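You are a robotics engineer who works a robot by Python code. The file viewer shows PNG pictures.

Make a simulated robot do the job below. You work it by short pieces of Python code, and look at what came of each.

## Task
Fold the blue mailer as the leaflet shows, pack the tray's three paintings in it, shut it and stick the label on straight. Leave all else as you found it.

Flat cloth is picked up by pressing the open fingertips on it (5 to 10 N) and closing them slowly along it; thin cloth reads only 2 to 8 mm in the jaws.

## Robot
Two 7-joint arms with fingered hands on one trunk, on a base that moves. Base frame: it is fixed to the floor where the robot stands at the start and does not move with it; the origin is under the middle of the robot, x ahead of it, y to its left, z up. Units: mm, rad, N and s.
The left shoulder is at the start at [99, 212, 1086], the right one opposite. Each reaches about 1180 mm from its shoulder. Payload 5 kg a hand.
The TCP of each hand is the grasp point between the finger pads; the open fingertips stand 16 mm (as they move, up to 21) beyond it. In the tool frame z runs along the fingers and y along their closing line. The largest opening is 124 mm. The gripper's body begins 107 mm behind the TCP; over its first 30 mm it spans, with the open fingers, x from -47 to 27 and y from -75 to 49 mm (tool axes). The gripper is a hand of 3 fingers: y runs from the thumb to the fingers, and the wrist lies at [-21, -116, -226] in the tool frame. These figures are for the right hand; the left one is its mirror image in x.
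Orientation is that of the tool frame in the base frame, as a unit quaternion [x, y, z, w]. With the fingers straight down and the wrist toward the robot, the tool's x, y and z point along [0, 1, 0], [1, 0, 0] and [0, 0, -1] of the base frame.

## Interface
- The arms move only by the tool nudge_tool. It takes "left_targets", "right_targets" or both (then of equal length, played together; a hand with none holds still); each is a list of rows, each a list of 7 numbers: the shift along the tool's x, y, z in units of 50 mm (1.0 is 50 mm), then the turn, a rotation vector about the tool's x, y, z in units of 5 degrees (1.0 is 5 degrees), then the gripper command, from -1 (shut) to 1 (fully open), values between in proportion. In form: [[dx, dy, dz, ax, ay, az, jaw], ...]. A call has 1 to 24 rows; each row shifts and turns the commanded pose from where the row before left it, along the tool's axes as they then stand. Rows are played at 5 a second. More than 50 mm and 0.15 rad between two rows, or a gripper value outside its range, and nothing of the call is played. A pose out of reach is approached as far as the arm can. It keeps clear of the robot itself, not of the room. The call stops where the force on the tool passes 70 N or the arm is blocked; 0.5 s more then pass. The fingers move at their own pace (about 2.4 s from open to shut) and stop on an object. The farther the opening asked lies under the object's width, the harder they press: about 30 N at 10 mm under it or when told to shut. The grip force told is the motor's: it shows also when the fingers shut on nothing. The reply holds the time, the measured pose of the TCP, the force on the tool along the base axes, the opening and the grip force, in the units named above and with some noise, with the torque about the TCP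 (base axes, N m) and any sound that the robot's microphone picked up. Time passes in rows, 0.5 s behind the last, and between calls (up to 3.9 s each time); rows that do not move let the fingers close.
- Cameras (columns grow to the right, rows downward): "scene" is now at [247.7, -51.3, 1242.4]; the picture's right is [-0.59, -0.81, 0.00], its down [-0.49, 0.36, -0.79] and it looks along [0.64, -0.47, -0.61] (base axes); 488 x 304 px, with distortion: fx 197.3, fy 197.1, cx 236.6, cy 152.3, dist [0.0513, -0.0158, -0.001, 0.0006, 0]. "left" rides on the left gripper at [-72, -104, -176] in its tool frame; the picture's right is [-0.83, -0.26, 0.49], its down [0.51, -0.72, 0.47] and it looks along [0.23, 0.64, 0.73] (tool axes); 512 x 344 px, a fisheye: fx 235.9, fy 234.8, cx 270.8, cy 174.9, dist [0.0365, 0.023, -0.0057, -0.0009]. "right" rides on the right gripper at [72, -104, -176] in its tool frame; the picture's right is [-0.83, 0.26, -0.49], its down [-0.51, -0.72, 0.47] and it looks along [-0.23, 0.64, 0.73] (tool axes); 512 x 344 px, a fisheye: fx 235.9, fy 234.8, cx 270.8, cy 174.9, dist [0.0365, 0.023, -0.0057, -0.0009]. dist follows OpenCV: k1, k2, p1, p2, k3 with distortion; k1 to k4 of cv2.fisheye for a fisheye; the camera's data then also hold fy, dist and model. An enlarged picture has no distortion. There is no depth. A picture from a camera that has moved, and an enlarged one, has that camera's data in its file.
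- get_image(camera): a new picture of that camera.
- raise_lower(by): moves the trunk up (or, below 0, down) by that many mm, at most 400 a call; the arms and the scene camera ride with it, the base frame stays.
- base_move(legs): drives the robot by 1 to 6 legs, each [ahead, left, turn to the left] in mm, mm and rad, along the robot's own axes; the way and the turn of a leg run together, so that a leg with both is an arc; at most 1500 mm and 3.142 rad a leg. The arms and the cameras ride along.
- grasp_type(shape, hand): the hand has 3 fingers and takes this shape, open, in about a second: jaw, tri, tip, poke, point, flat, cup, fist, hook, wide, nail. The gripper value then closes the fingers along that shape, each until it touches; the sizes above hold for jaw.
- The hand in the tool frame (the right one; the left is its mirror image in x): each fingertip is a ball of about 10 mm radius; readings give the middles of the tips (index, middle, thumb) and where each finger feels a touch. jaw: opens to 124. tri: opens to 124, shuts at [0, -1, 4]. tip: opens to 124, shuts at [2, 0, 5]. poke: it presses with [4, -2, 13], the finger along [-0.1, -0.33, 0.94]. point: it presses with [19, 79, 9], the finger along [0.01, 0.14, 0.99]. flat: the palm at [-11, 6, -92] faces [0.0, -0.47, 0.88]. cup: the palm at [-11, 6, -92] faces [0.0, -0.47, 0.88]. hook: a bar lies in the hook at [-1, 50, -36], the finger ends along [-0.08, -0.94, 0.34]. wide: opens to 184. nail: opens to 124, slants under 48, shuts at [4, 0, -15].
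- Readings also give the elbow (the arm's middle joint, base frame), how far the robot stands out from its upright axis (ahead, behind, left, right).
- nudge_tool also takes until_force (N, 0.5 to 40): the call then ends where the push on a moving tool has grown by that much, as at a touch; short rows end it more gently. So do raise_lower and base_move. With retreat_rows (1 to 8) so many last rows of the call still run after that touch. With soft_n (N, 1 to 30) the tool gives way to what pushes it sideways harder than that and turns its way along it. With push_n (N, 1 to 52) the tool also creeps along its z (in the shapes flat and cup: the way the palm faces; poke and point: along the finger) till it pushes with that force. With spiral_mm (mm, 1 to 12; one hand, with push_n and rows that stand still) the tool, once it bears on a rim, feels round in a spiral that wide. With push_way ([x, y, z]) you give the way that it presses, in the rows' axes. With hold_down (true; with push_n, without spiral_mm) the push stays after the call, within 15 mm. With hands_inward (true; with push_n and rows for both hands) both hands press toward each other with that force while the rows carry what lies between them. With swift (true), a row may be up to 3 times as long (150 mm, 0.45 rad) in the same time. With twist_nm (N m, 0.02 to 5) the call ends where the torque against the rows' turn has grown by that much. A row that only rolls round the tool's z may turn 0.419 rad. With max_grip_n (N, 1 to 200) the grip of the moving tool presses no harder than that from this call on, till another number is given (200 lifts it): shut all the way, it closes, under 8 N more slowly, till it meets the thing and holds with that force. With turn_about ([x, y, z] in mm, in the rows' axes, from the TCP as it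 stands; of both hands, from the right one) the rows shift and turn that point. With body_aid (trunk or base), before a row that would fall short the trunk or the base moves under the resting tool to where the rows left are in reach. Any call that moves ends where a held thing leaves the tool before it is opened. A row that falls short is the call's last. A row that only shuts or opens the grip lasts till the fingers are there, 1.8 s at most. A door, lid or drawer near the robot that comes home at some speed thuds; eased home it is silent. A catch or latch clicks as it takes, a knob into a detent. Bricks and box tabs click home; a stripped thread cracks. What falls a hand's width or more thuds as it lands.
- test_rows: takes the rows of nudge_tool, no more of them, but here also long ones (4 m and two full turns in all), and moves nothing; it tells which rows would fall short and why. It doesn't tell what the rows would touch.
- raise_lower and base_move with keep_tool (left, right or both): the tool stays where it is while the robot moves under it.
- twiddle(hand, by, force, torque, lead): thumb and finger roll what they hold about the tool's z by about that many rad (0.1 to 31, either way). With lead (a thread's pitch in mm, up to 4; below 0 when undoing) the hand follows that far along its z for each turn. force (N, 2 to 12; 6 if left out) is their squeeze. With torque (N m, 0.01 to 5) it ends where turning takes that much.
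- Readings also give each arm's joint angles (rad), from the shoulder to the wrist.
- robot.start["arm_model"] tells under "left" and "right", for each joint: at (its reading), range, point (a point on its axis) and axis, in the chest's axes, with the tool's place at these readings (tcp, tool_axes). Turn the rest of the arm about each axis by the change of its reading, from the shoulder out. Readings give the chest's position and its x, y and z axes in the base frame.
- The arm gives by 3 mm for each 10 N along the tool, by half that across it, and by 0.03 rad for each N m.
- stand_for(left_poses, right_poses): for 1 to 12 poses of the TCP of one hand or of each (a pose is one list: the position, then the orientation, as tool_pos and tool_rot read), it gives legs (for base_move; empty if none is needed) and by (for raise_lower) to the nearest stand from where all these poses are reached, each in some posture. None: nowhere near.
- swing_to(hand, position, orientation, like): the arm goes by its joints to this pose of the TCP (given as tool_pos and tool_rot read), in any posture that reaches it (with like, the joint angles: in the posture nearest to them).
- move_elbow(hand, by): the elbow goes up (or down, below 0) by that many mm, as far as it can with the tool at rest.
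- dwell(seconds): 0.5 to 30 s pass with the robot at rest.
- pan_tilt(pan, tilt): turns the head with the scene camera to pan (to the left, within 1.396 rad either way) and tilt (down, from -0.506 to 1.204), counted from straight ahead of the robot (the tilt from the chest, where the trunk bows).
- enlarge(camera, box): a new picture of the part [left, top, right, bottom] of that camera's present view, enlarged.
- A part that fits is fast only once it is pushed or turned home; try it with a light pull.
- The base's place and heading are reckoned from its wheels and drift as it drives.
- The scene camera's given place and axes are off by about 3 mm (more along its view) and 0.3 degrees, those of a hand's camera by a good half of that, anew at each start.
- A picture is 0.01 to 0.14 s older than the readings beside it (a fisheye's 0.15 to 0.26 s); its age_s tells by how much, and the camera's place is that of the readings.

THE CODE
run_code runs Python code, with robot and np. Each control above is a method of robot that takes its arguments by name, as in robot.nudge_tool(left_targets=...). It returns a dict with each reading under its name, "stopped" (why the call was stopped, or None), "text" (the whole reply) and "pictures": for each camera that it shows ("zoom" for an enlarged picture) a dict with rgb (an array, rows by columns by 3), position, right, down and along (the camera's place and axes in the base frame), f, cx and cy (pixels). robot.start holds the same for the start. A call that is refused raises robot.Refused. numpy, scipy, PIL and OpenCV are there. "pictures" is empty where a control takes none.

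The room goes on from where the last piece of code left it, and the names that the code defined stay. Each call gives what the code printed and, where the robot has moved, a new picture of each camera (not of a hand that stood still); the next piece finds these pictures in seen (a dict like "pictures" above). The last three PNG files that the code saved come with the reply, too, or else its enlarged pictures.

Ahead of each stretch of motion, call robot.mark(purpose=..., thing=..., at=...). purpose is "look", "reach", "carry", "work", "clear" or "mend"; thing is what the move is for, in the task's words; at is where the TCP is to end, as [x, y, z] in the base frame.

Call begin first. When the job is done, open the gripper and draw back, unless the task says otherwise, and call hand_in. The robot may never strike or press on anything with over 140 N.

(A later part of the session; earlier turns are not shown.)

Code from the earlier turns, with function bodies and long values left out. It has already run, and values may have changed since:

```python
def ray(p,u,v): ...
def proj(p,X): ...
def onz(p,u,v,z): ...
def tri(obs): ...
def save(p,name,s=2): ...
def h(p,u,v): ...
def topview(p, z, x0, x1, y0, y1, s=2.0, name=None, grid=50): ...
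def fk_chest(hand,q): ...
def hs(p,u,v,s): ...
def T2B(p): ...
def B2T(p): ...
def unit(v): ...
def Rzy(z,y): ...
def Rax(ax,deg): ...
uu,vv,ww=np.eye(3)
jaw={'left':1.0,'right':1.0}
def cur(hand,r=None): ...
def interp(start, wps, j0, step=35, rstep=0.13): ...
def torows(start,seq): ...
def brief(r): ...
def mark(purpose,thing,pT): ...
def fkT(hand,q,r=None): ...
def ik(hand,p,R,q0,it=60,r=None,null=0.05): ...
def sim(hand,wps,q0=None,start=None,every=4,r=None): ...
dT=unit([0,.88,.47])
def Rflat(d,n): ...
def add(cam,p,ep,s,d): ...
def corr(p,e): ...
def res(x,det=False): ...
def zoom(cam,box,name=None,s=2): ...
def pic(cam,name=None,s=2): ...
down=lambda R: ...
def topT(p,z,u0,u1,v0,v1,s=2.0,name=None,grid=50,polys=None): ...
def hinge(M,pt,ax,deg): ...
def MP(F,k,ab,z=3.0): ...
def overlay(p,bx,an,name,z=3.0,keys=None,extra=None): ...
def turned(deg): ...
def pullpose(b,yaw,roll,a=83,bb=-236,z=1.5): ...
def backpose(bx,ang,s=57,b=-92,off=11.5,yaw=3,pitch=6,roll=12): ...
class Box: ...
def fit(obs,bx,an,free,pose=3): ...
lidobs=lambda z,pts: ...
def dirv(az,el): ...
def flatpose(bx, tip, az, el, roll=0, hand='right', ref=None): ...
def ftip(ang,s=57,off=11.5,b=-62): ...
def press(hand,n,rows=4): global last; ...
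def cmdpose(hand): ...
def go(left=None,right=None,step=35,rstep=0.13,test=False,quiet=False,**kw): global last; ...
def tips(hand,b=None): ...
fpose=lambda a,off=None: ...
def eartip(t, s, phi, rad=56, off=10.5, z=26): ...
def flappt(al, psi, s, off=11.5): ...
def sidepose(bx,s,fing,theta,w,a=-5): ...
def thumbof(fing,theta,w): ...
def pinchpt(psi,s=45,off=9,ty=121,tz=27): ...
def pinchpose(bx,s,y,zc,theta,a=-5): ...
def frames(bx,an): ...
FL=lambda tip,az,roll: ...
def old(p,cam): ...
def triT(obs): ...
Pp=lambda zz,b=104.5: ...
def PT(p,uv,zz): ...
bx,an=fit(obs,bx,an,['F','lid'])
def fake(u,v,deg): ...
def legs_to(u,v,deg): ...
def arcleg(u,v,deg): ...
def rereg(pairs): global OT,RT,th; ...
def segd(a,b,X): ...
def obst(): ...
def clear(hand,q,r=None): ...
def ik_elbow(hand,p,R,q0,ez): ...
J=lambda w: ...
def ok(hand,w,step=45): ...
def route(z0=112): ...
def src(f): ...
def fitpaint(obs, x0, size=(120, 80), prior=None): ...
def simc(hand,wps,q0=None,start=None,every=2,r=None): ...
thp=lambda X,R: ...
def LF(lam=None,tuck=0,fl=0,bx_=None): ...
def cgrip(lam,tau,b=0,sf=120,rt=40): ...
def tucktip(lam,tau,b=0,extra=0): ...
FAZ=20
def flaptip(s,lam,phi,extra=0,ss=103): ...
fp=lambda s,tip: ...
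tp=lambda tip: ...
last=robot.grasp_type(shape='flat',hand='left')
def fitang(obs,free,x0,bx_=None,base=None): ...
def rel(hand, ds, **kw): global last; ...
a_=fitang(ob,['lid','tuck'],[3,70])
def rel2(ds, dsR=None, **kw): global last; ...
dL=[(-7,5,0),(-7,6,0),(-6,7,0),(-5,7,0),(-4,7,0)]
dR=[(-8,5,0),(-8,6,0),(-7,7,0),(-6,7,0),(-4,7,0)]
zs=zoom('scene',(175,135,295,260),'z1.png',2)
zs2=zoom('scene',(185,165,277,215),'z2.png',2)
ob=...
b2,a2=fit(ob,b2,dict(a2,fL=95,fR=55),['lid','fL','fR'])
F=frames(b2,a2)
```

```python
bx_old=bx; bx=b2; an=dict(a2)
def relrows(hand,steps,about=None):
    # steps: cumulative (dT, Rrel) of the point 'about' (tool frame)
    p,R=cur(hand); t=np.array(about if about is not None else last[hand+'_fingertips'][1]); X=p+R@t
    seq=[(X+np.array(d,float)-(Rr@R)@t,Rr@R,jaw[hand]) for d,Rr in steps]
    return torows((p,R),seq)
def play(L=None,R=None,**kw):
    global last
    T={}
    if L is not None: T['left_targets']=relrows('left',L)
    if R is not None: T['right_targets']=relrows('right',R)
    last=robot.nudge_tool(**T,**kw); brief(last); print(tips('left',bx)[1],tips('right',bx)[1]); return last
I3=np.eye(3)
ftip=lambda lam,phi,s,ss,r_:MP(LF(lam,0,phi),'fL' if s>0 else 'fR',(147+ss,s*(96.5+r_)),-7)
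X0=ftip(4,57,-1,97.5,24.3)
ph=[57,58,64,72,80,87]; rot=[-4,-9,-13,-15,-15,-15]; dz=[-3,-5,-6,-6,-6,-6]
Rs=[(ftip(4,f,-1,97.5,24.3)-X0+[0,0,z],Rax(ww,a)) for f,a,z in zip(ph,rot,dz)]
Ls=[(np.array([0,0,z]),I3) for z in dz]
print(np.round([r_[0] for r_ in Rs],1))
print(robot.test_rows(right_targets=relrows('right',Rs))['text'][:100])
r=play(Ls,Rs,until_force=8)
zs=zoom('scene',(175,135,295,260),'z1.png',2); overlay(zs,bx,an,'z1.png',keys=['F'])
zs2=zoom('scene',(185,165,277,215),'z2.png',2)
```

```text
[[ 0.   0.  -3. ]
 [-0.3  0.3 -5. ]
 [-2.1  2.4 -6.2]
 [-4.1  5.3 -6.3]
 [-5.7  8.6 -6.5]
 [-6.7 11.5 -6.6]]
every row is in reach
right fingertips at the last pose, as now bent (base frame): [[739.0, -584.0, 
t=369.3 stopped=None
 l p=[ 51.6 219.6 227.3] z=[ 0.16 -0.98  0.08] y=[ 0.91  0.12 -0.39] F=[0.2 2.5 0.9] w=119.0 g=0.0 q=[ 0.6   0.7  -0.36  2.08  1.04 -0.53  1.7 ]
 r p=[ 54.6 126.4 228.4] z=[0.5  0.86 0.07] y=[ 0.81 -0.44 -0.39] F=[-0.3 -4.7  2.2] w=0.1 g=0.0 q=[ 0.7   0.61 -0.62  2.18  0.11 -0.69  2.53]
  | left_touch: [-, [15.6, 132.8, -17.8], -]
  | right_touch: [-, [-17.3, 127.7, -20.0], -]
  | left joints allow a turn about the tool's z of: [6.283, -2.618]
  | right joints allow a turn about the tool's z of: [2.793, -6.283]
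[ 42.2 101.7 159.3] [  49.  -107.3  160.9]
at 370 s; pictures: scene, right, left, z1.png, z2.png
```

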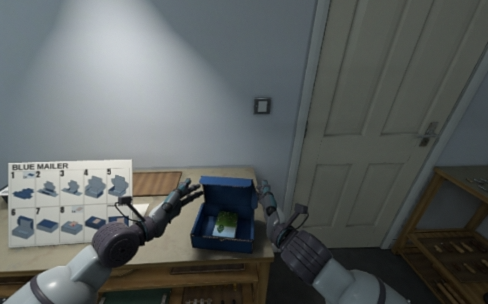

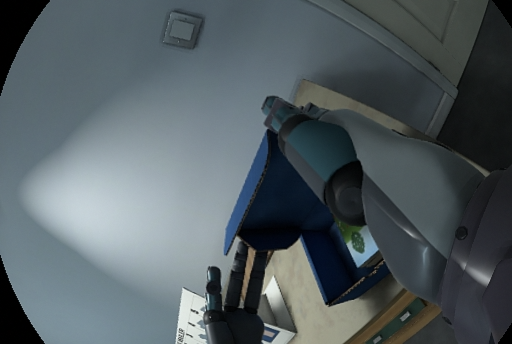

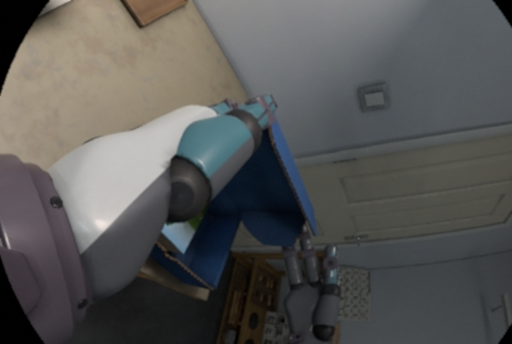

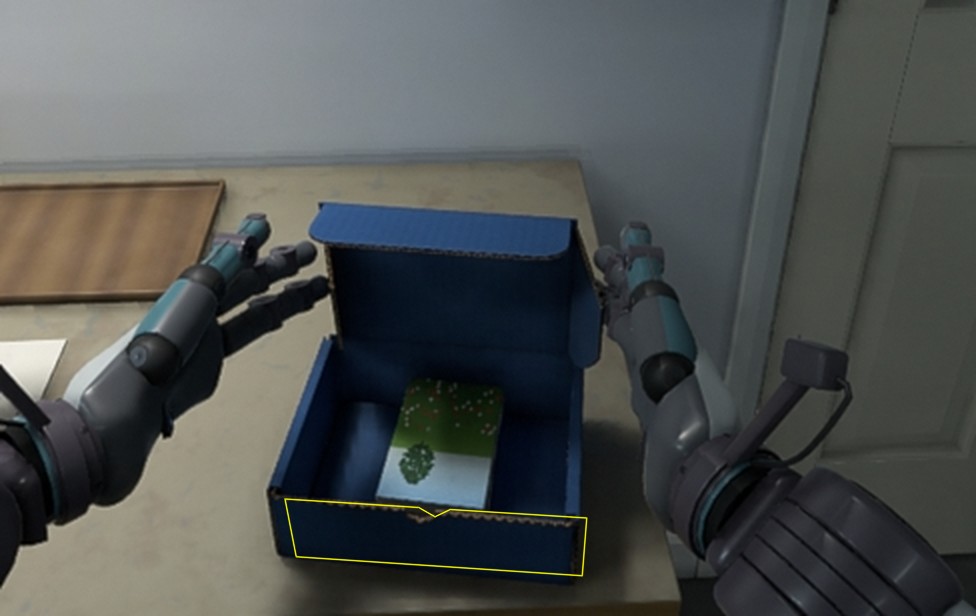

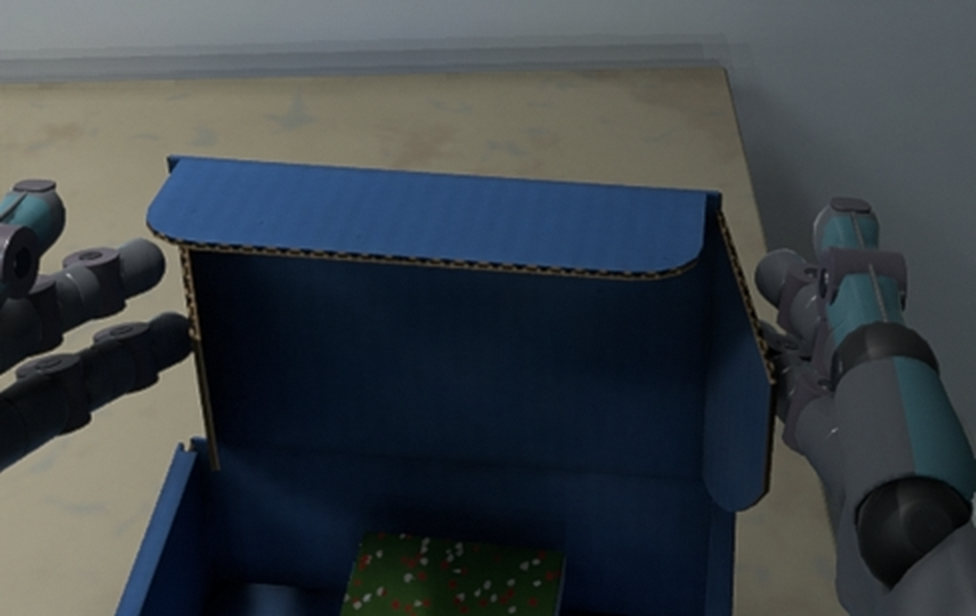

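```python
ob=[(zs2,(198,340),'fL',(268,158.5)),(zs2,(773,384),'fR',(268,-158.5)),(zs2,(215,455),'fL',(212,158.5)),(zs2,(768,490),'fR',(212,-158.5)),(zs2,(167,156),'lid',(295,98.5),1),(zs2,(721,194),'lid',(295,-98.5),1),
(zs,(277,555),'base',(-78,109),0),(zs,(572,582),'base',(-78,-109),0),(zs,(325,339),'base',(77,106),74),(zs,(269,489),'base',(-79,109),72),(zs,(581,520),'base',(-79,-109),72)]
b2,a2=fit(ob,bx,dict(an,fL=105,fR=68),['lid','fL','fR'])
def onflap(b_,a_):
    F=frames(b_,a_)
    for hd,k in (('left','fL'),('right','fR')):
        for X in tips(hd)[:2]:
            x=np.linalg.inv(F[k])@np.r_[X,1]; print(hd,'s %.1f r %.1f off %.1f'%(x[0]-147,abs(x[1])-96.5,x[2]))
onflap(b2,a2)
bx=b2; an=dict(a2)
def flaptip(s,lam,phi,extra=0,ss=103,ov=11):
    F=LF(lam,0,phi); k='fL' if s>0 else 'fR'
    if phi<=90-FAZ:
        d=dirv(-FAZ*s,0); n=np.array([abs(d[1]),s*d[0],0])
        return bx.inv(MP(F,k,(147+ss,s*158.5),1.5))+ov*d+(8+extra)*n
    return bx.inv(MP(F,k,(147+ss,s*(158.5-ov)),-7-extra))
tR=flaptip(-1,4,34,extra=8,ss=102); tL=flaptip(1,4,72,extra=8,ss=102,ov=29)
print(tR,tL,tips('right',bx)[1],tips('left',bx)[1])
pc,Rc=cur('left'); dd=bx.R.T@(Rc@dT); print('az left',np.degrees(np.arctan2(dd[1],dd[0])))
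pc,Rc=cur('right'); dd=bx.R.T@(Rc@dT); print('az right',np.degrees(np.arctan2(dd[1],dd[0])))
```

```text
box 109.4 169.7 -9.04 [] {'lid': 9.9, 'fL': 108.2, 'fR': 67.2} res [-0.  1.  1. -4. -0. -4. -2.  1. -1.  4.  0.  2.  2.  1.  2.  2.  3. -4. -1.  2. -3. -1.]
left s 126.7 r 26.1 off -14.8
left s 91.9 r 28.7 off -7.7
right s 124.4 r 22.3 off -13.3
right s 91.9 r 21.5 off -6.8
[  54.487 -159.173  171.037] [ 47.042 122.39  171.622] [  52.9 -112.4  160.9] [ 39.4  96.2 159.3]
az left -13.022834429280541
az right 10.436083991256911
at 370 s; pictures: none, as the robot has not moved
```

```python
fp=lambda s,tip,az=None:flatpose(bx,tip,(az if az is not None else (25 if s>0 else 20))*-s,-18,106,hand='left' if s>0 else 'right')
tl0=tips('left',bx)[1]; tr0=tips('right',bx)[1]
wl=[fp(1,tl0+[3,10,1],16)+(None,2),fp(1,tL,25)+(None,3)]
wr=[fp(-1,tr0+[2,-10,1],13)+(None,2),fp(-1,tR,20)+(None,3)]
go(left=wl,right=wr,test=True)
mark('mend','mailer lid side flaps',wr[-1][0])
r=go(left=wl,right=wr)
print(tips('left',bx)[1],tips('right',bx)[1])
zs=zoom('scene',(175,135,295,260),'z1.png',2); overlay(zs,bx,an,'z1.png',keys=['F'])
zs2=zoom('scene',(185,165,277,215),'z2.png',2)
```

```text
5 rows: every row is in reach
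t=371.3 stopped=None
 l p=[ 60.3 268.8 238.4] z=[-0.05 -0.99  0.09] y=[ 0.91 -0.08 -0.4 ] F=[ 0.   0.3 -0.5] w=119.0 g=0.0 q=[ 0.7   0.84 -0.4   1.92  1.77 -0.59  1.12]
 r p=[ 37.7  60.9 239. ] z=[0.35 0.93 0.1 ] y=[ 0.87 -0.28 -0.4 ] F=[0.7 0.3 0.3] w=0.1 g=0.1 q=[ 0.77  0.91 -0.67  2.15  0.42 -0.4   2.49]
  | left joints allow a turn about the tool's z of: [3.665, -2.618]
  | right joints allow a turn about the tool's z of: [2.618, -6.283]
[ 47.8 119.2 169.1] [  54.9 -158.2  170.1]
at 371 s; pictures: scene, right, left, z1.png, z2.png
```

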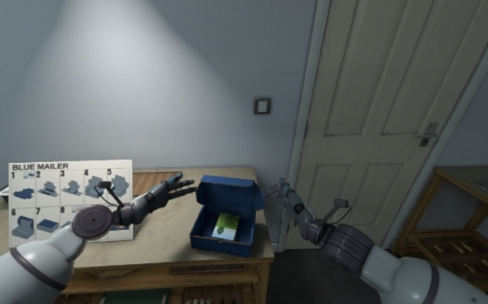

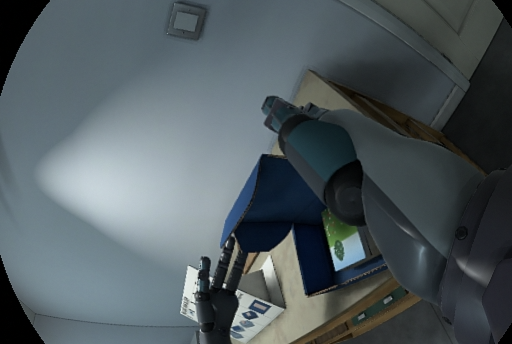

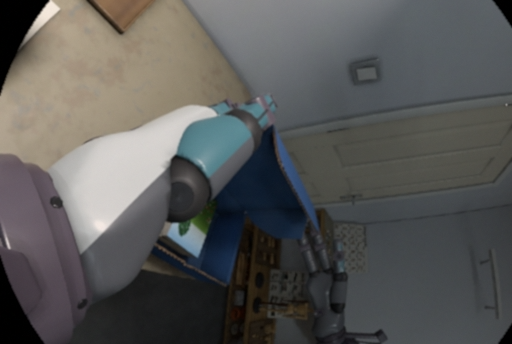

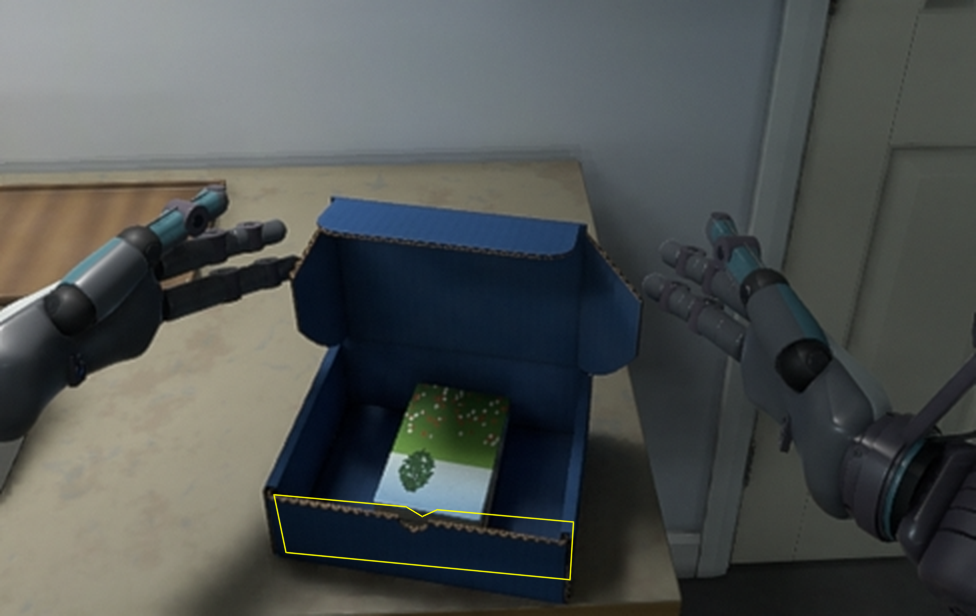

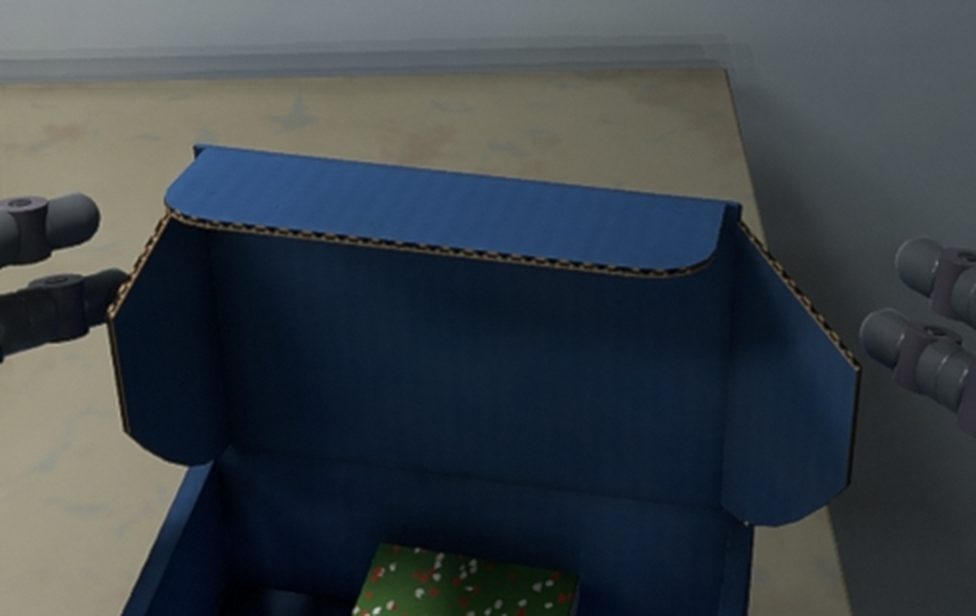

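```python
ob=[(zs2,(110,315),'fL',(268,158.5)),(zs2,(860,371),'fR',(268,-158.5)),(zs2,(127,430),'fL',(212,158.5)),(zs2,(850,485),'fR',(212,-158.5)),(zs2,(194,145),'lid',(295,98.5),1),(zs2,(741,204),'lid',(295,-98.5),1),
(zs,(274,556),'base',(-78,109),0),(zs,(564,601),'base',(-78,-109),0),(zs,(264,488),'base',(-79,109),72),(zs,(571,536),'base',(-79,-109),72),(zs2,(231,449),'lid',(147,93),3),(zs2,(722,508),'lid',(147,-93),3)]
b2,a2=fit(ob,bx,dict(an,fL=72,fR=35),['lid','fL','fR'])
onflap(b2,a2)
print(np.round([b2.P(x) for x in [(-77,109,0),(-77,-109,0),(77,109,0),(77,-109,0)]]))
overlay(zs,b2,a2,'z1.png',keys=['F','fL','fR','lid','tuck'])
```

```text
box 101.9 169.1 -13.32 [] {'lid': 6.5, 'fL': 74.4, 'fR': 40.6} res [ -1.  -0.  -1.  -5.   1.   2.  -2.  -0.   0.   2.   1.   3.   1.  -1.   3.   3.   0.   1.  -0.   2.  12.  -2. -11.   1.]
left s 133.6 r 37.1 off -28.9
left s 99.3 r 35.0 off -18.1
right s 130.0 r 48.4 off -41.1
right s 98.6 r 42.2 off -33.7
[[ 52. 293.   0.]
 [  2.  81.   0.]
 [202. 257.   0.]
 [152.  45.   0.]]
at 371 s; pictures: z1.png
```

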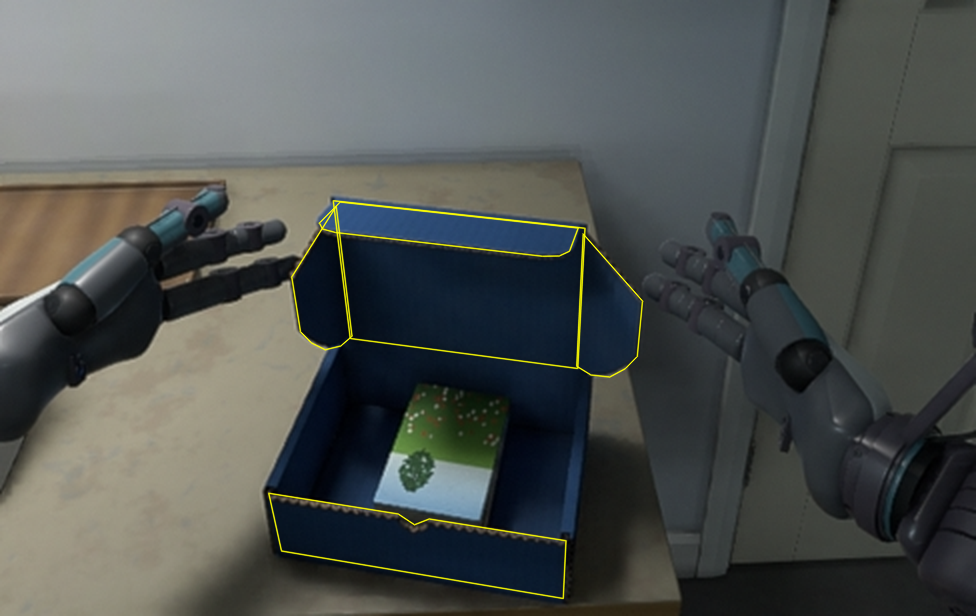

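```python
bx=b2; an=dict(a2)
def lft(lam,phi,extra=0,ss=102,r_=34): return bx.inv(MP(LF(lam,0,phi),'fL',(147+ss,96.5+r_),-7.5-extra))
seqR=[(41,3,0),(41,0,0),(48,-1,-1),(57,-2,-2),(66,-3,-3),(75,-3.5,-4),(84,-4,-4),(93,-4,-4)]
seqL=[(74,3,0),(74.4,0,0),(79,-1,-1),(84,-2,-2),(89,-3,-3),(93,-3.5,-4),(94,-4,-4),(95,-4,-4)]
wr=[fp(-1,flaptip(-1,3.5,f,extra=e,ss=104,ov=10)+[0,0,z],20)+(None,2 if i==0 else 1) for i,(f,e,z) in enumerate(seqR)]
wl=[fp(1,lft(3.5,f,e,104)+[0,0,z],23)+(None,2 if i==0 else 1) for i,(f,e,z) in enumerate(seqL)]
print(np.round([flaptip(-1,3.5,f,extra=e,ss=104,ov=10) for f,e,z in seqR],1))
go(left=wl,right=wr,test=True)
mark('work','mailer lid side flaps',wr[-1][0])
r=go(left=wl,right=wr,until_force=8)
print(tips('left',bx)[1],tips('right',bx)[1])
zs=zoom('scene',(175,135,295,260),'z1.png',2); overlay(zs,bx,an,'z1.png',keys=['F'])
zs2=zoom('scene',(185,165,277,215),'z2.png',2)
```

```text
[[  46.6 -150.2  173. ]
 [  45.6 -147.4  173. ]
 [  39.8 -141.1  172.7]
 [  33.6 -132.5  172.3]
 [  28.6 -123.   172.1]
 [  25.2 -114.8  172.5]
 [  22.9 -106.4  172.4]
 [  22.   -98.3  172.3]]
9 rows: every row is in reach
t=375.3 stopped=None
 l p=[ 47.4 247.4 236.1] z=[-0.07 -0.99  0.08] y=[ 0.91 -0.1  -0.39] F=[0.6 2.4 0.9] w=119.0 g=0.1 q=[ 0.71  0.84 -0.43  1.95  1.73 -0.58  1.15]
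 r p=[  4.3 134.3 235.2] z=[0.43 0.9  0.08] y=[ 0.85 -0.37 -0.39] F=[ 0.9 -1.6 -1.1] w=0.1 g=0.1 q=[ 0.66  0.68 -0.63  2.27  0.15 -0.65  2.52]
  | left_touch: [-, [16.0, 131.7, -15.5], -]
  | right_touch: [-, [-16.3, 131.6, -16.7], -]
  | left joints allow a turn about the tool's z of: [3.665, -2.618]
  | right joints allow a turn about the tool's z of: [2.793, -6.283]
[ 39.4  99.5 167.9] [ 20.7 -98.7 169.1]
at 375 s; pictures: scene, right, left, z1.png, z2.png
```

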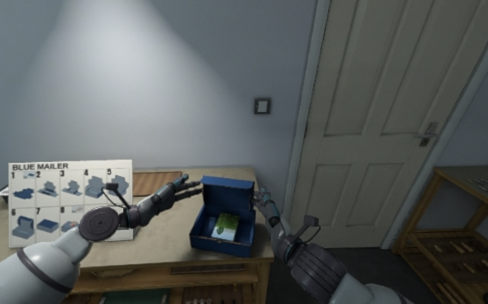

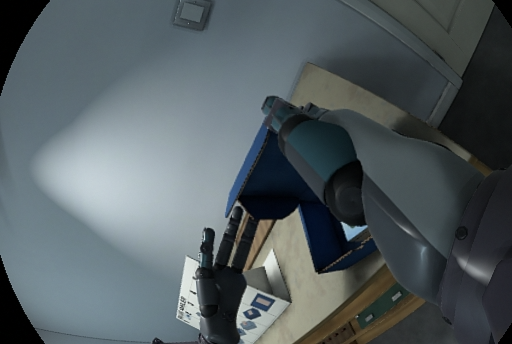

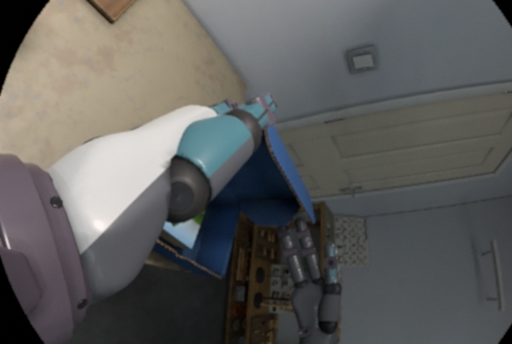

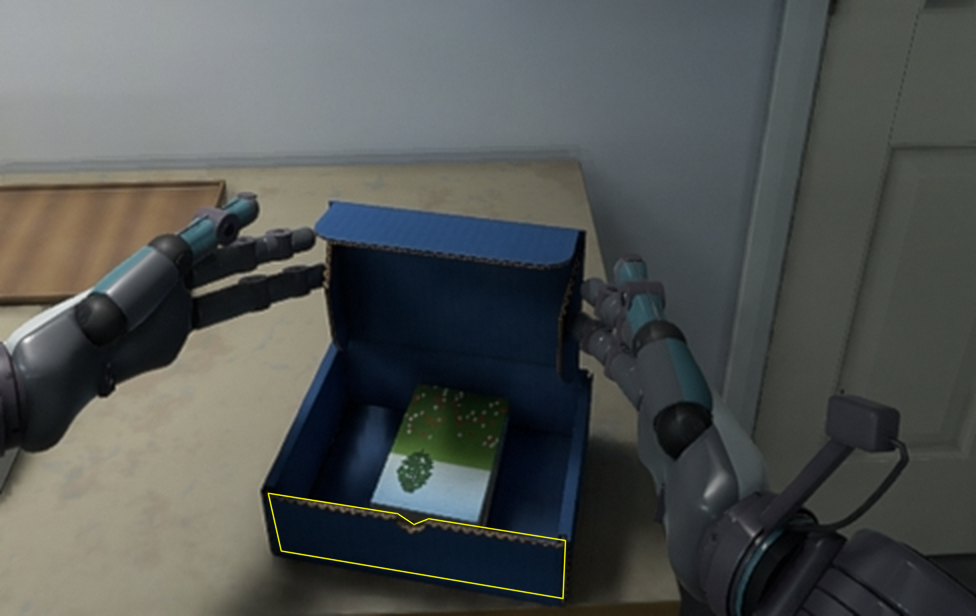

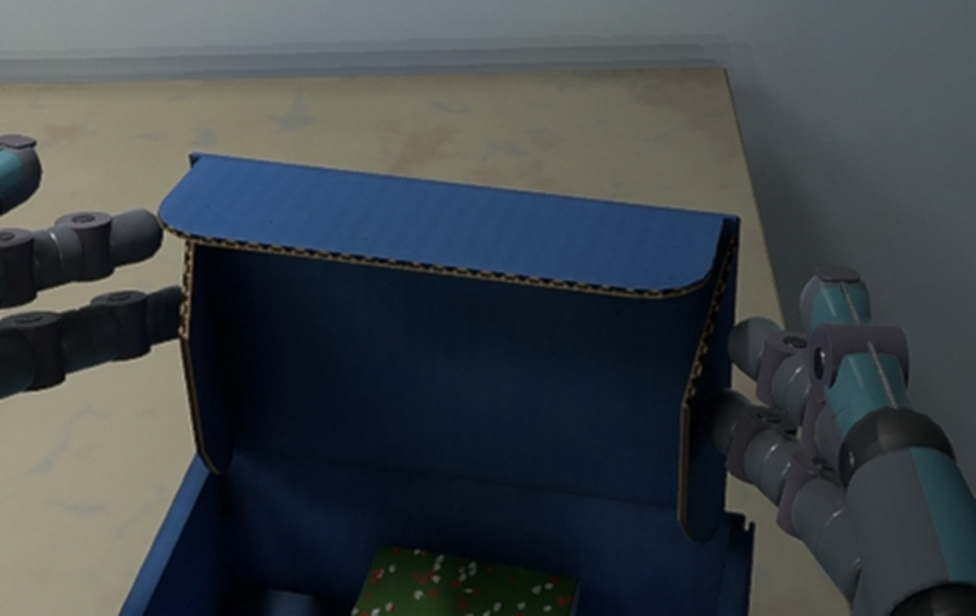

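```python
ob=[(zs2,(183,338),'fL',(268,158.5)),(zs2,(686,404),'fR',(268,-158.5)),(zs2,(201,452),'fL',(212,158.5)),(zs2,(682,515),'fR',(212,-158.5)),(zs2,(190,153),'lid',(295,98.5),1),(zs2,(739,216),'lid',(295,-98.5),1),
(zs,(272,556),'base',(-78,109),0),(zs,(562,602),'base',(-78,-109),0),(zs,(262,489),'base',(-79,109),72),(zs,(569,538),'base',(-79,-109),72)]
b2,a2=fit(ob,bx,dict(an,fL=100,fR=98),['lid','fL','fR'])
onflap(b2,a2)
```

```text
box 102.0 169.8 -13.53 [] {'lid': 8.4, 'fL': 101.3, 'fR': 95.7} res [ 0. -1. -0. -2. -0. -2.  0.  2. -2.  2. -1.  0.  2. -2.  3.  2.  1. -0.  0.  0.]
left s 133.9 r 27.0 off -17.3
left s 99.7 r 31.1 off -7.1
right s 133.8 r 45.8 off -14.7
right s 102.5 r 49.4 off -6.2
at 375 s; pictures: none, as the robot has not moved
```

```python
bx=b2; an=dict(a2)
def lidpt(lam,s,r_): return MP(LF(lam,0,0),'lid',(147+s,0),1.5+r_)
def arc(l0,ls,s,r_,dz): return [(lidpt(l,s,r_)-lidpt(l0,s,r_)+[0,0,z],I3) for l,z in zip(ls,dz)]
ls=[8,12,17,22,27,32]; dz=[-2.5,-3.5,-3.5,-3.5,-3.5,-3.5]
Ls=arc(5.4,ls,99.7,31,dz); Rs=arc(5.4,ls,102.5,49.4,dz)
lsb=ls+[40,48,56]; 
print(robot.test_rows(left_targets=relrows('left',arc(5.4,lsb,99.7,31,dz+[-3]*3)),right_targets=relrows('right',arc(5.4,lsb,102.5,49.4,dz+[-3]*3)))['text'][:60])
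mark('work','mailer lid',cur('right')[0]+Rs[-1][0])
r=play(Ls,Rs,until_force=8)
zs=zoom('scene',(175,145,295,270),'z1.png',2); overlay(zs,bx,dict(an,lid=35),'z2.png',keys=['F','lid','fL','fR'])
zr_=pic('right','r.png',2)
```

```text
every row is in reach
left fingertips at the last pose, as n
t=378.1 stopped=None
 l p=[  9.2 255.8 205.6] z=[-0.08 -0.99  0.09] y=[ 0.91 -0.11 -0.4 ] F=[-0.3 -0.1 -0.5] w=119.0 g=0.0 q=[ 0.59  0.86 -0.39  2.    1.79 -0.54  1.05]
 r p=[-33.  143.7 195.5] z=[0.42 0.91 0.08] y=[ 0.85 -0.35 -0.39] F=[-1.3  0.6 -0.1] w=0.1 g=0.0 q=[ 0.53  0.67 -0.62  2.29  0.06 -0.59  2.52]
  | left joints allow a turn about the tool's z of: [3.665, -2.793]
  | right joints allow a turn about the tool's z of: [2.793, -6.283]
[ -1.7  95.7 138.5] [-16.6 -96.8 127.3]
at 378 s; pictures: scene, right, left, z1.png, z2.png, r.png
```

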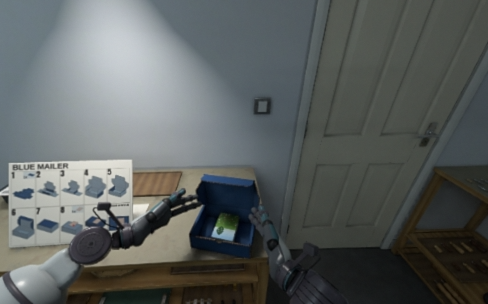

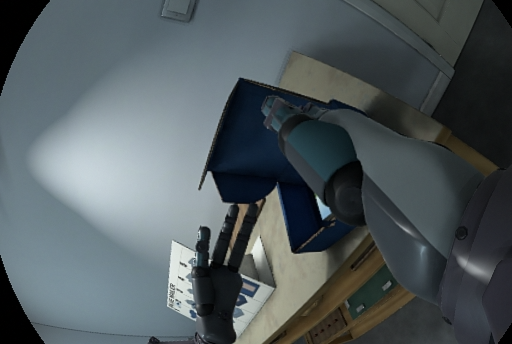

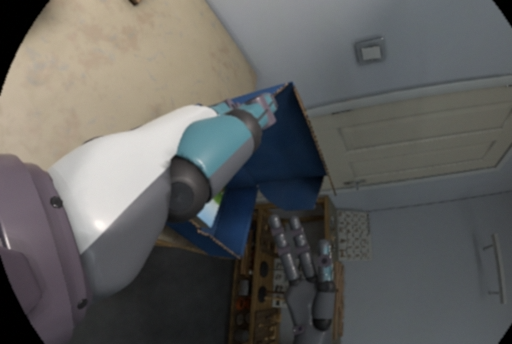

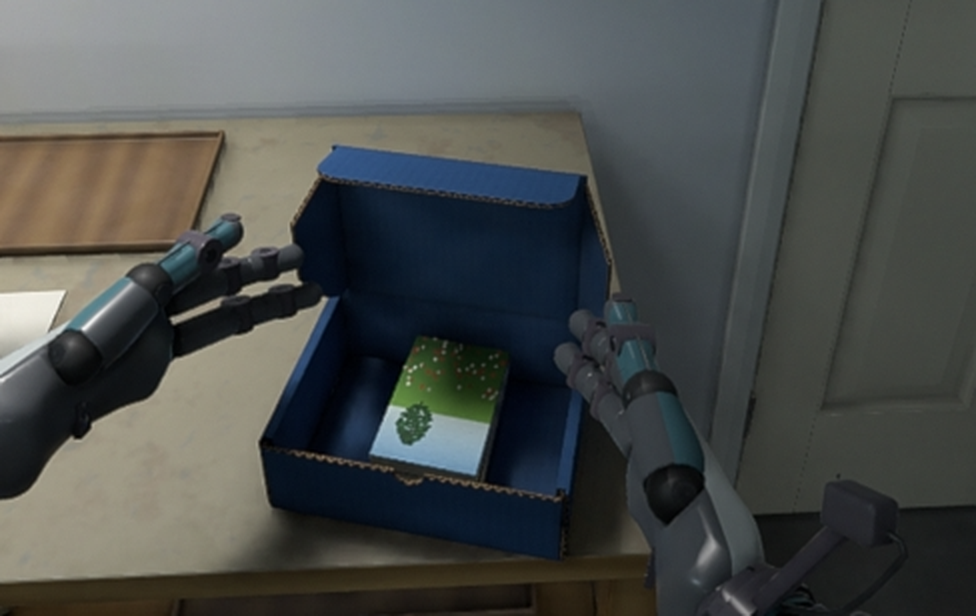

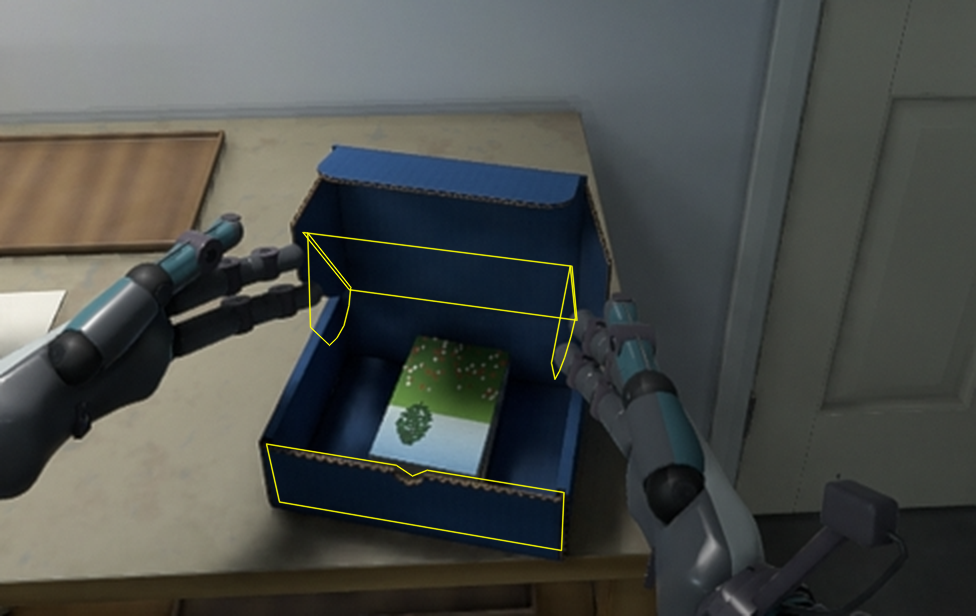

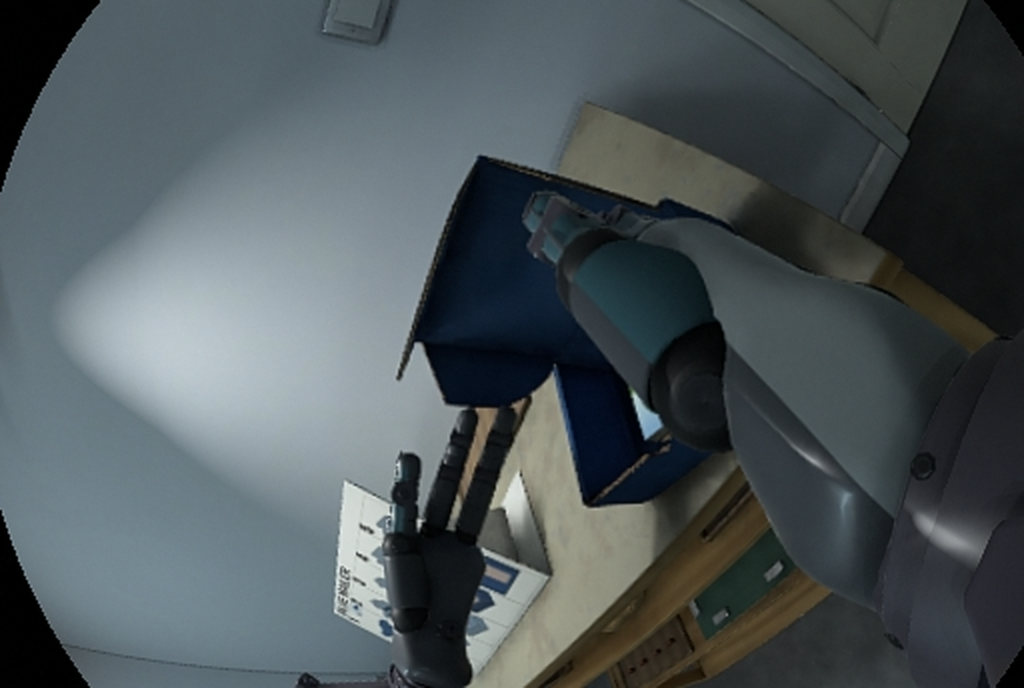

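```python
zs2=zoom('scene',(185,165,277,215),'z2.png',2)
```

```text
at 378 s; pictures: z2.png
```

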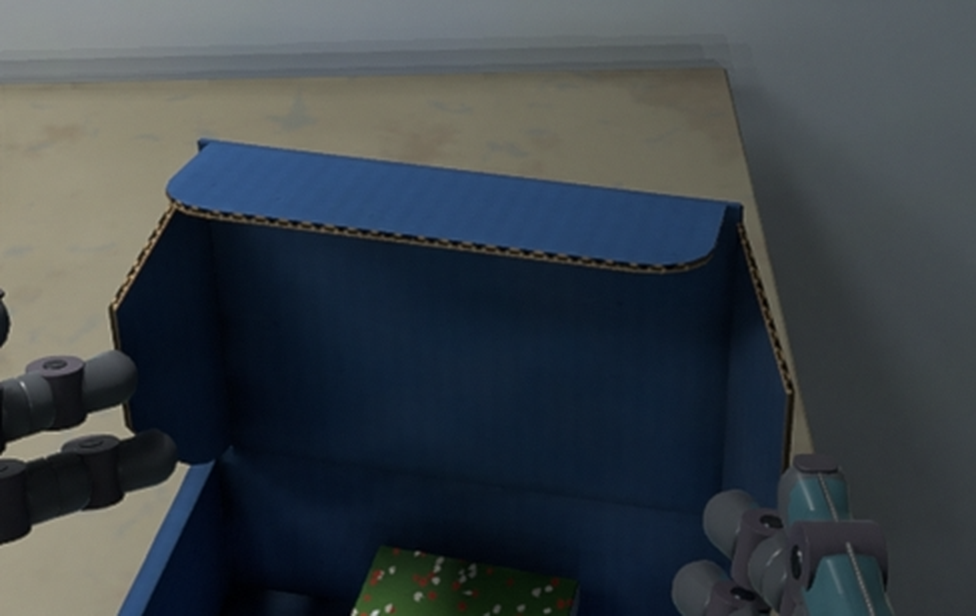

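```python
ob=[(zs2,(113,308),'fL',(268,158.5)),(zs2,(792,393),'fR',(268,-158.5)),(zs2,(130,425),'fL',(212,158.5)),(zs2,(198,139),'lid',(295,98.5),1),(zs2,(742,204),'lid',(295,-98.5),1),
(zs,(271,505),'base',(-78,109),0),(zs,(563,556),'base',(-78,-109),0),(zs,(259,439),'base',(-79,109),72),(zs,(570,492),'base',(-79,-109),72)]
b2,a2=fit(ob,bx,dict(an,fL=74,fR=62),['lid','fL','fR'])
bx=b2; an=dict(a2); LAM2=an['B']+an['lid']-90
def face(s,lam,phi,extra=0,ss=112,r_=17): return bx.inv(MP(LF(lam,0,phi),'fL' if s>0 else 'fR',(147+ss,s*(96.5+r_)),-7-extra))
for s,ph in ((1,an['fL']),(-1,an['fR'])): print(face(s,LAM2,ph),face(s,LAM2,95))
W={}
for s,ph in ((1,an['fL']),(-1,an['fR'])):
    t=tips('left' if s>0 else 'right',bx)[1]
    W[s]=[fp(s,t+[2,s*38,18],25)+(None,2),fp(s,face(s,LAM2,ph,extra=20)+[-22,s*6,-4],28)+(None,2),fp(s,face(s,LAM2,ph,extra=6),28)+(None,2)]
    print(np.round([t+[2,s*38,18],face(s,LAM2,ph,extra=20)+[-22,s*6,-4],face(s,LAM2,ph,extra=6)]))
go(left=W[1],right=W[-1],test=True)
simc('left',W[1]); simc('right',W[-1])
```

```text
box 101.9 170.0 -14.30 [] {'lid': 5.8, 'fL': 75.6, 'fR': 64.1} res [-0. -1. -1. -3.  1.  1. -0.  3.  1.  3.  1. -1.  0.  2.  2. -1. -3. -0.]
[ 60.544 108.971 182.862] [ 57.215 103.486 182.698]
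[  63.314 -111.58   182.999] [  57.215 -103.486  182.698]
[[ -1. 134. 156.]
 [ 44. 134. 179.]
 [ 62. 115. 183.]]
[[ -13. -135.  145.]
 [  50. -136.  179.]
 [  66. -117.  183.]]
6 rows: every row is in reach
1 [ 18. 297. 224.] q [ 0.58  0.85 -0.27  1.94  1.91 -0.71  0.96] err 0.0 (array([137., 146.]), array([-458.,  727.,  157.]))
3 [ 62. 293. 247.] q [ 0.73  0.77 -0.29  1.82  1.9  -0.84  0.96] err 0.0 (array([110., 120.]), array([-408.,  699.,  149.]))
5 [ 75. 269. 251.] q [ 0.77  0.73 -0.31  1.81  1.84 -0.85  1.  ] err 0.0 (array([ 85., 124.]), array([-390.,  680.,  140.]))
1 [-44. 100. 213.] q [ 0.47  0.75 -0.49  2.31  0.35 -0.52  2.32] err 0.0 (array([145., 536.]), array([-549., -360.,  110.]))
3 [ 14.  79. 247.] q [ 0.65  0.8  -0.51  2.21  0.64 -0.49  2.18] err 0.0 (array([101., 541.]), array([-490., -381.,  141.]))
5 [ 34.  93. 251.] q [ 0.67  0.71 -0.49  2.17  0.68 -0.55  2.09] err 0.0 (array([ 79., 522.]), array([-473., -351.,  118.]))
at 378 s; pictures: scene
```

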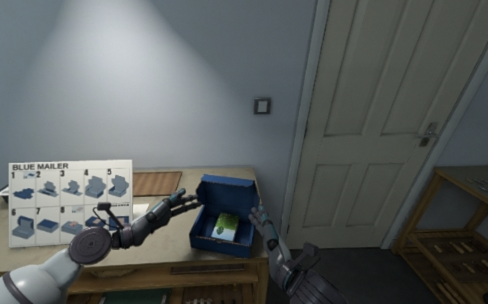

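```python
for s,ph in ((1,an['fL']),(-1,an['fR'])):
    t=tips('left' if s>0 else 'right',bx)[1]; o=0 if s>0 else 8
    W[s]=[fp(s,t+[2,s*(38+o),18],25)+(None,2),fp(s,face(s,LAM2,ph,extra=20)+[-22,s*(6+o),-4],28)+(None,2),fp(s,face(s,LAM2,ph,extra=5),28)+(None,2),fp(s,face(s,LAM2,ph,extra=0),28)+(None,1),fp(s,face(s,LAM2,94,extra=-5),28)+(None,3)]
mark('mend','mailer lid side flaps',W[-1][-1][0])
r=go(left=W[1],right=W[-1])
print(tips('left',bx)[1],tips('right',bx)[1])
zs=zoom('scene',(175,145,295,270),'z1.png',2); overlay(zs,bx,an,'z1.png',keys=['F'])
zs2=zoom('scene',(185,165,277,215),'z2.png',2)
```

```text
t=380.6 stopped=None
 l p=[ 68.  256.6 250.9] z=[-0.17 -0.98  0.08] y=[ 0.9  -0.19 -0.4 ] F=[ 0.8  3.6 -0.2] w=119.0 g=0.1 q=[ 0.8   0.8  -0.41  1.85  1.87 -0.74  1.02]
 r p=[ 30.2 110.  249.6] z=[0.32 0.94 0.08] y=[ 0.88 -0.26 -0.4 ] F=[-1.2 -4.4  0.1] w=0.1 g=0.1 q=[ 0.83  0.84 -0.73  2.19  0.38 -0.49  2.5 ]
  | left_touch: [-, [16.5, 133.6, -19.4], -]
  | right_touch: [-, [-15.6, 132.2, -19.9], -]
  | left joints allow a turn about the tool's z of: [3.316, -2.618]
  | right joints allow a turn about the tool's z of: [2.618, -6.283]
[ 59.5 106.6 182.2] [  60.2 -107.3  180.6]
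at 381 s; pictures: scene, right, left, z1.png, z2.png
```

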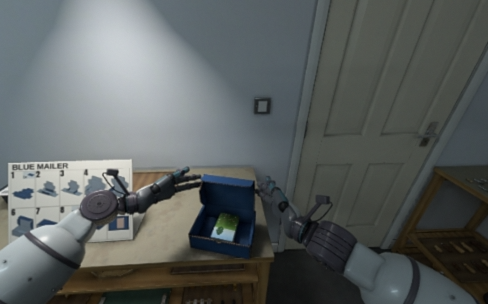

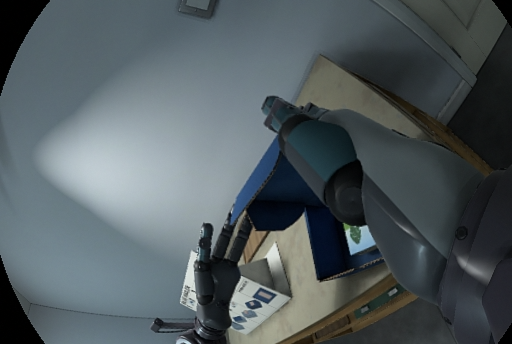

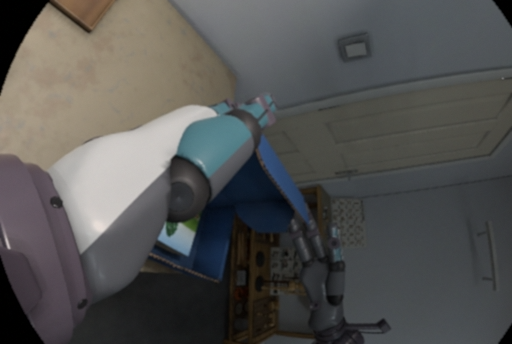

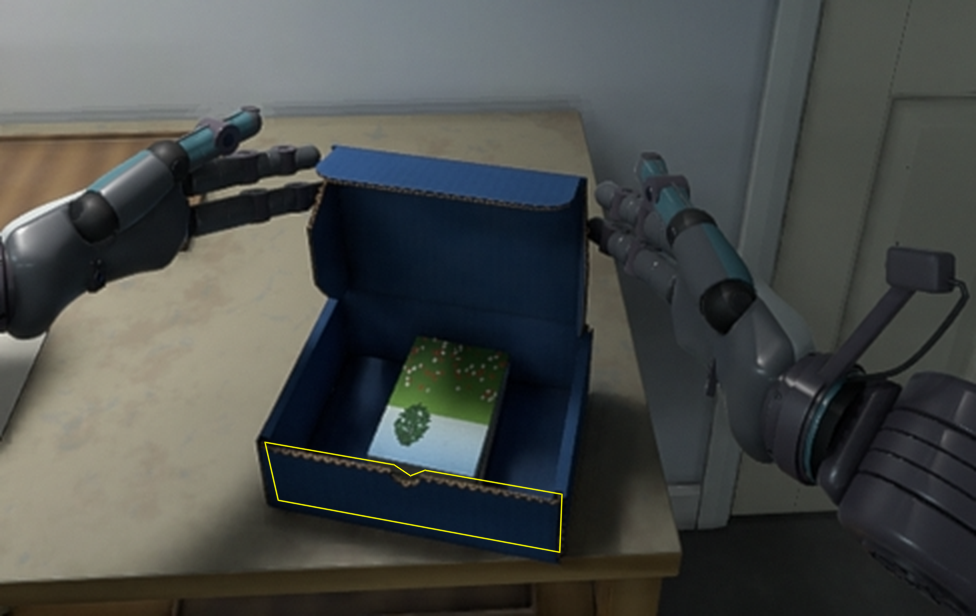

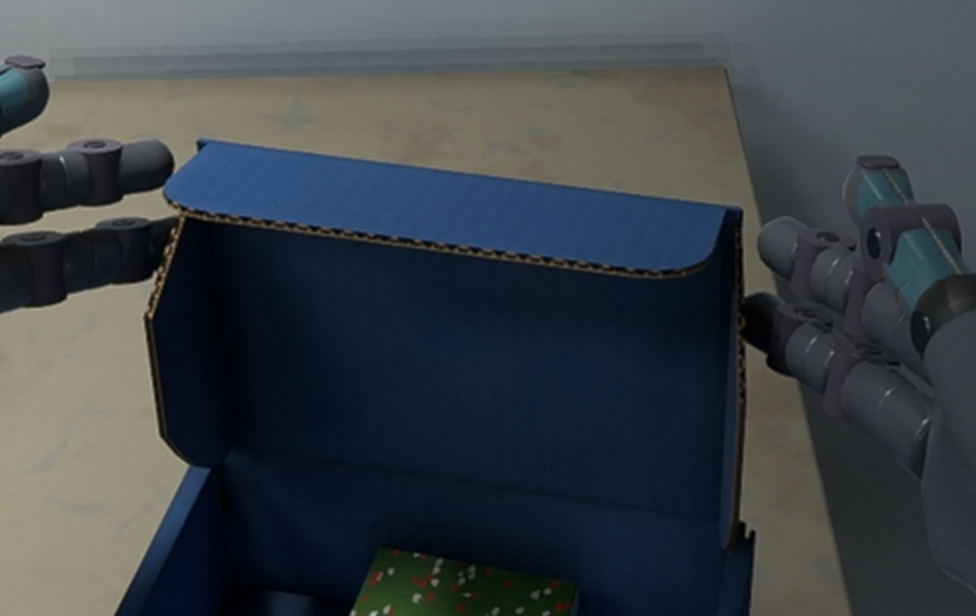

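```python
ob=[(zs2,(148,315),'fL',(268,158.5)),(zs2,(744,398),'fR',(268,-158.5)),(zs2,(163,435),'fL',(212,158.5)),(zs2,(737,510),'fR',(212,-158.5)),(zs2,(197,139),'lid',(295,98.5),1),(zs2,(742,209),'lid',(295,-98.5),1),
(zs,(269,506),'base',(-78,109),0),(zs,(560,560),'base',(-78,-109),0),(zs,(257,439),'base',(-79,109),72),(zs,(567,494),'base',(-79,-109),72)]
b2,a2=fit(ob,bx,dict(an,fL=88,fR=79),['lid','fL','fR']); onflap(b2,a2); bx=b2; an=dict(a2)
mark('work','mailer lid side flaps',cur('right')[0])
r=rel2([(-0.7,2.5,0),(-0.7,2.5,0)],[(-1,3,0),(-1,3,0)])
zs2=zoom('scene',(185,165,277,215),'z2.png',2)
```

```text
box 100.8 170.9 -14.55 [] {'lid': 5.5, 'fL': 88.8, 'fR': 78.0} res [-1. -0. -0. -4.  1. -1.  0.  6. -1.  2. -1. -2.  1. -2.  2. -0.  2.  0. -2. -0.]
left s 145.8 r 15.2 off -14.3
left s 111.3 r 15.4 off -7.9
right s 142.8 r 17.1 off -11.3
right s 109.6 r 15.7 off -6.6
t=381.7 stopped=None
 l p=[ 66.6 254.4 250.8] z=[-0.16 -0.98  0.07] y=[ 0.9  -0.17 -0.4 ] F=[2.8 7.1 0.1] w=119.0 g=0.0 q=[ 0.8   0.8  -0.42  1.86  1.84 -0.72  1.04]
 r p=[ 30.2 114.  250.3] z=[0.34 0.94 0.07] y=[ 0.87 -0.28 -0.4 ] F=[-2.6 -6.3  0. ] w=0.1 g=0.0 q=[ 0.82  0.82 -0.72  2.19  0.36 -0.52  2.51]
  | left_touch: [-, [13.5, 134.5, -19.0], -]
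  | right_touch: [-, [-15.7, 131.8, -17.4], -]
  | left joints allow a turn about the tool's z of: [3.316, -2.618]
  | right joints allow a turn about the tool's z of: [2.618, -6.283]
[ 60.1 105.6 182.9] [  59.2 -102.7  182.5]
at 382 s; pictures: scene, right, z2.png
```

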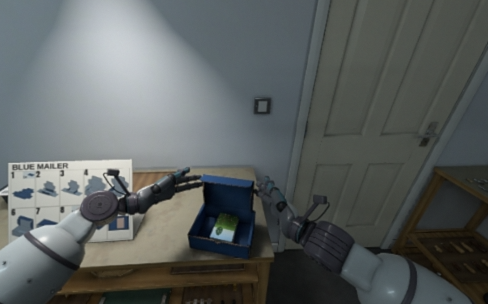

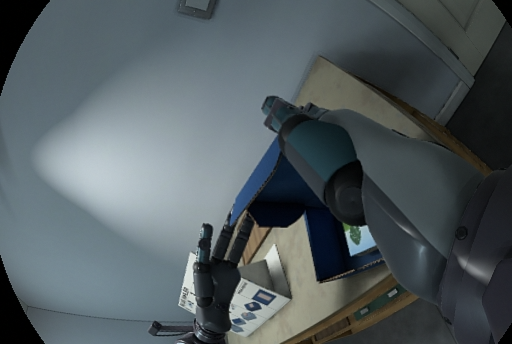

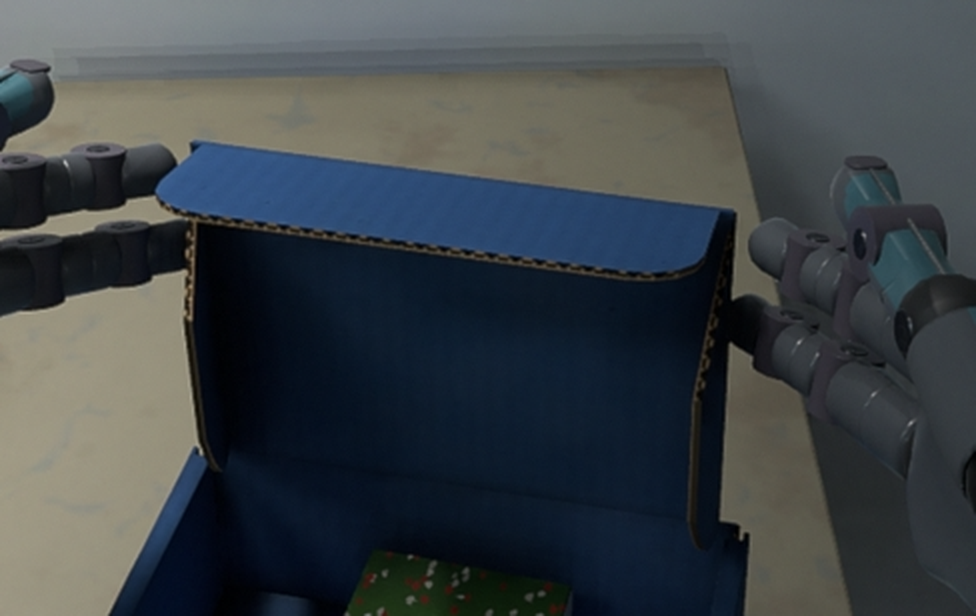

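```python
ls=[6,10,15,20,25,31]; dz=[-3,-4.5,-4.5,-4.5,-4,-4]
Ls=arc(2.5,ls,111,16,dz); Rs=arc(2.5,ls,110,16,dz)
mark('work','mailer lid',cur('right')[0]+Rs[-1][0])
r=play(Ls,Rs,until_force=10)
zs=zoom('scene',(175,145,295,270),'z1.png',2); overlay(zs,bx,dict(an,lid=34,fL=100,fR=90),'z2.png',keys=['F','lid','fL','fR'])
zr_=pic('right','r.png',2)
```

```text
t=384.6 stopped=None
 l p=[ 16.8 265.5 223.5] z=[-0.17 -0.98  0.07] y=[ 0.9  -0.18 -0.4 ] F=[1.4 5.5 0.5] w=119.0 g=0.1 q=[ 0.65  0.86 -0.37  1.94  1.89 -0.68  0.97]
 r p=[-16.4 126.1 223.7] z=[0.33 0.94 0.08] y=[ 0.88 -0.28 -0.39] F=[-0.5 -6.3  2.8] w=0.1 g=0.1 q=[ 0.68  0.8  -0.68  2.26  0.24 -0.52  2.52]
  | left_touch: [-, [12.9, 132.5, -15.2], -]
  | right_touch: [-, [-16.9, 130.6, -16.0], -]
  | left joints allow a turn about the tool's z of: [3.491, -2.793]
  | right joints allow a turn about the tool's z of: [2.793, -6.283]
[  5.8  98.  154.4] [   9.6 -100.7  155. ]
at 385 s; pictures: scene, right, left, z1.png, z2.png, r.png
```

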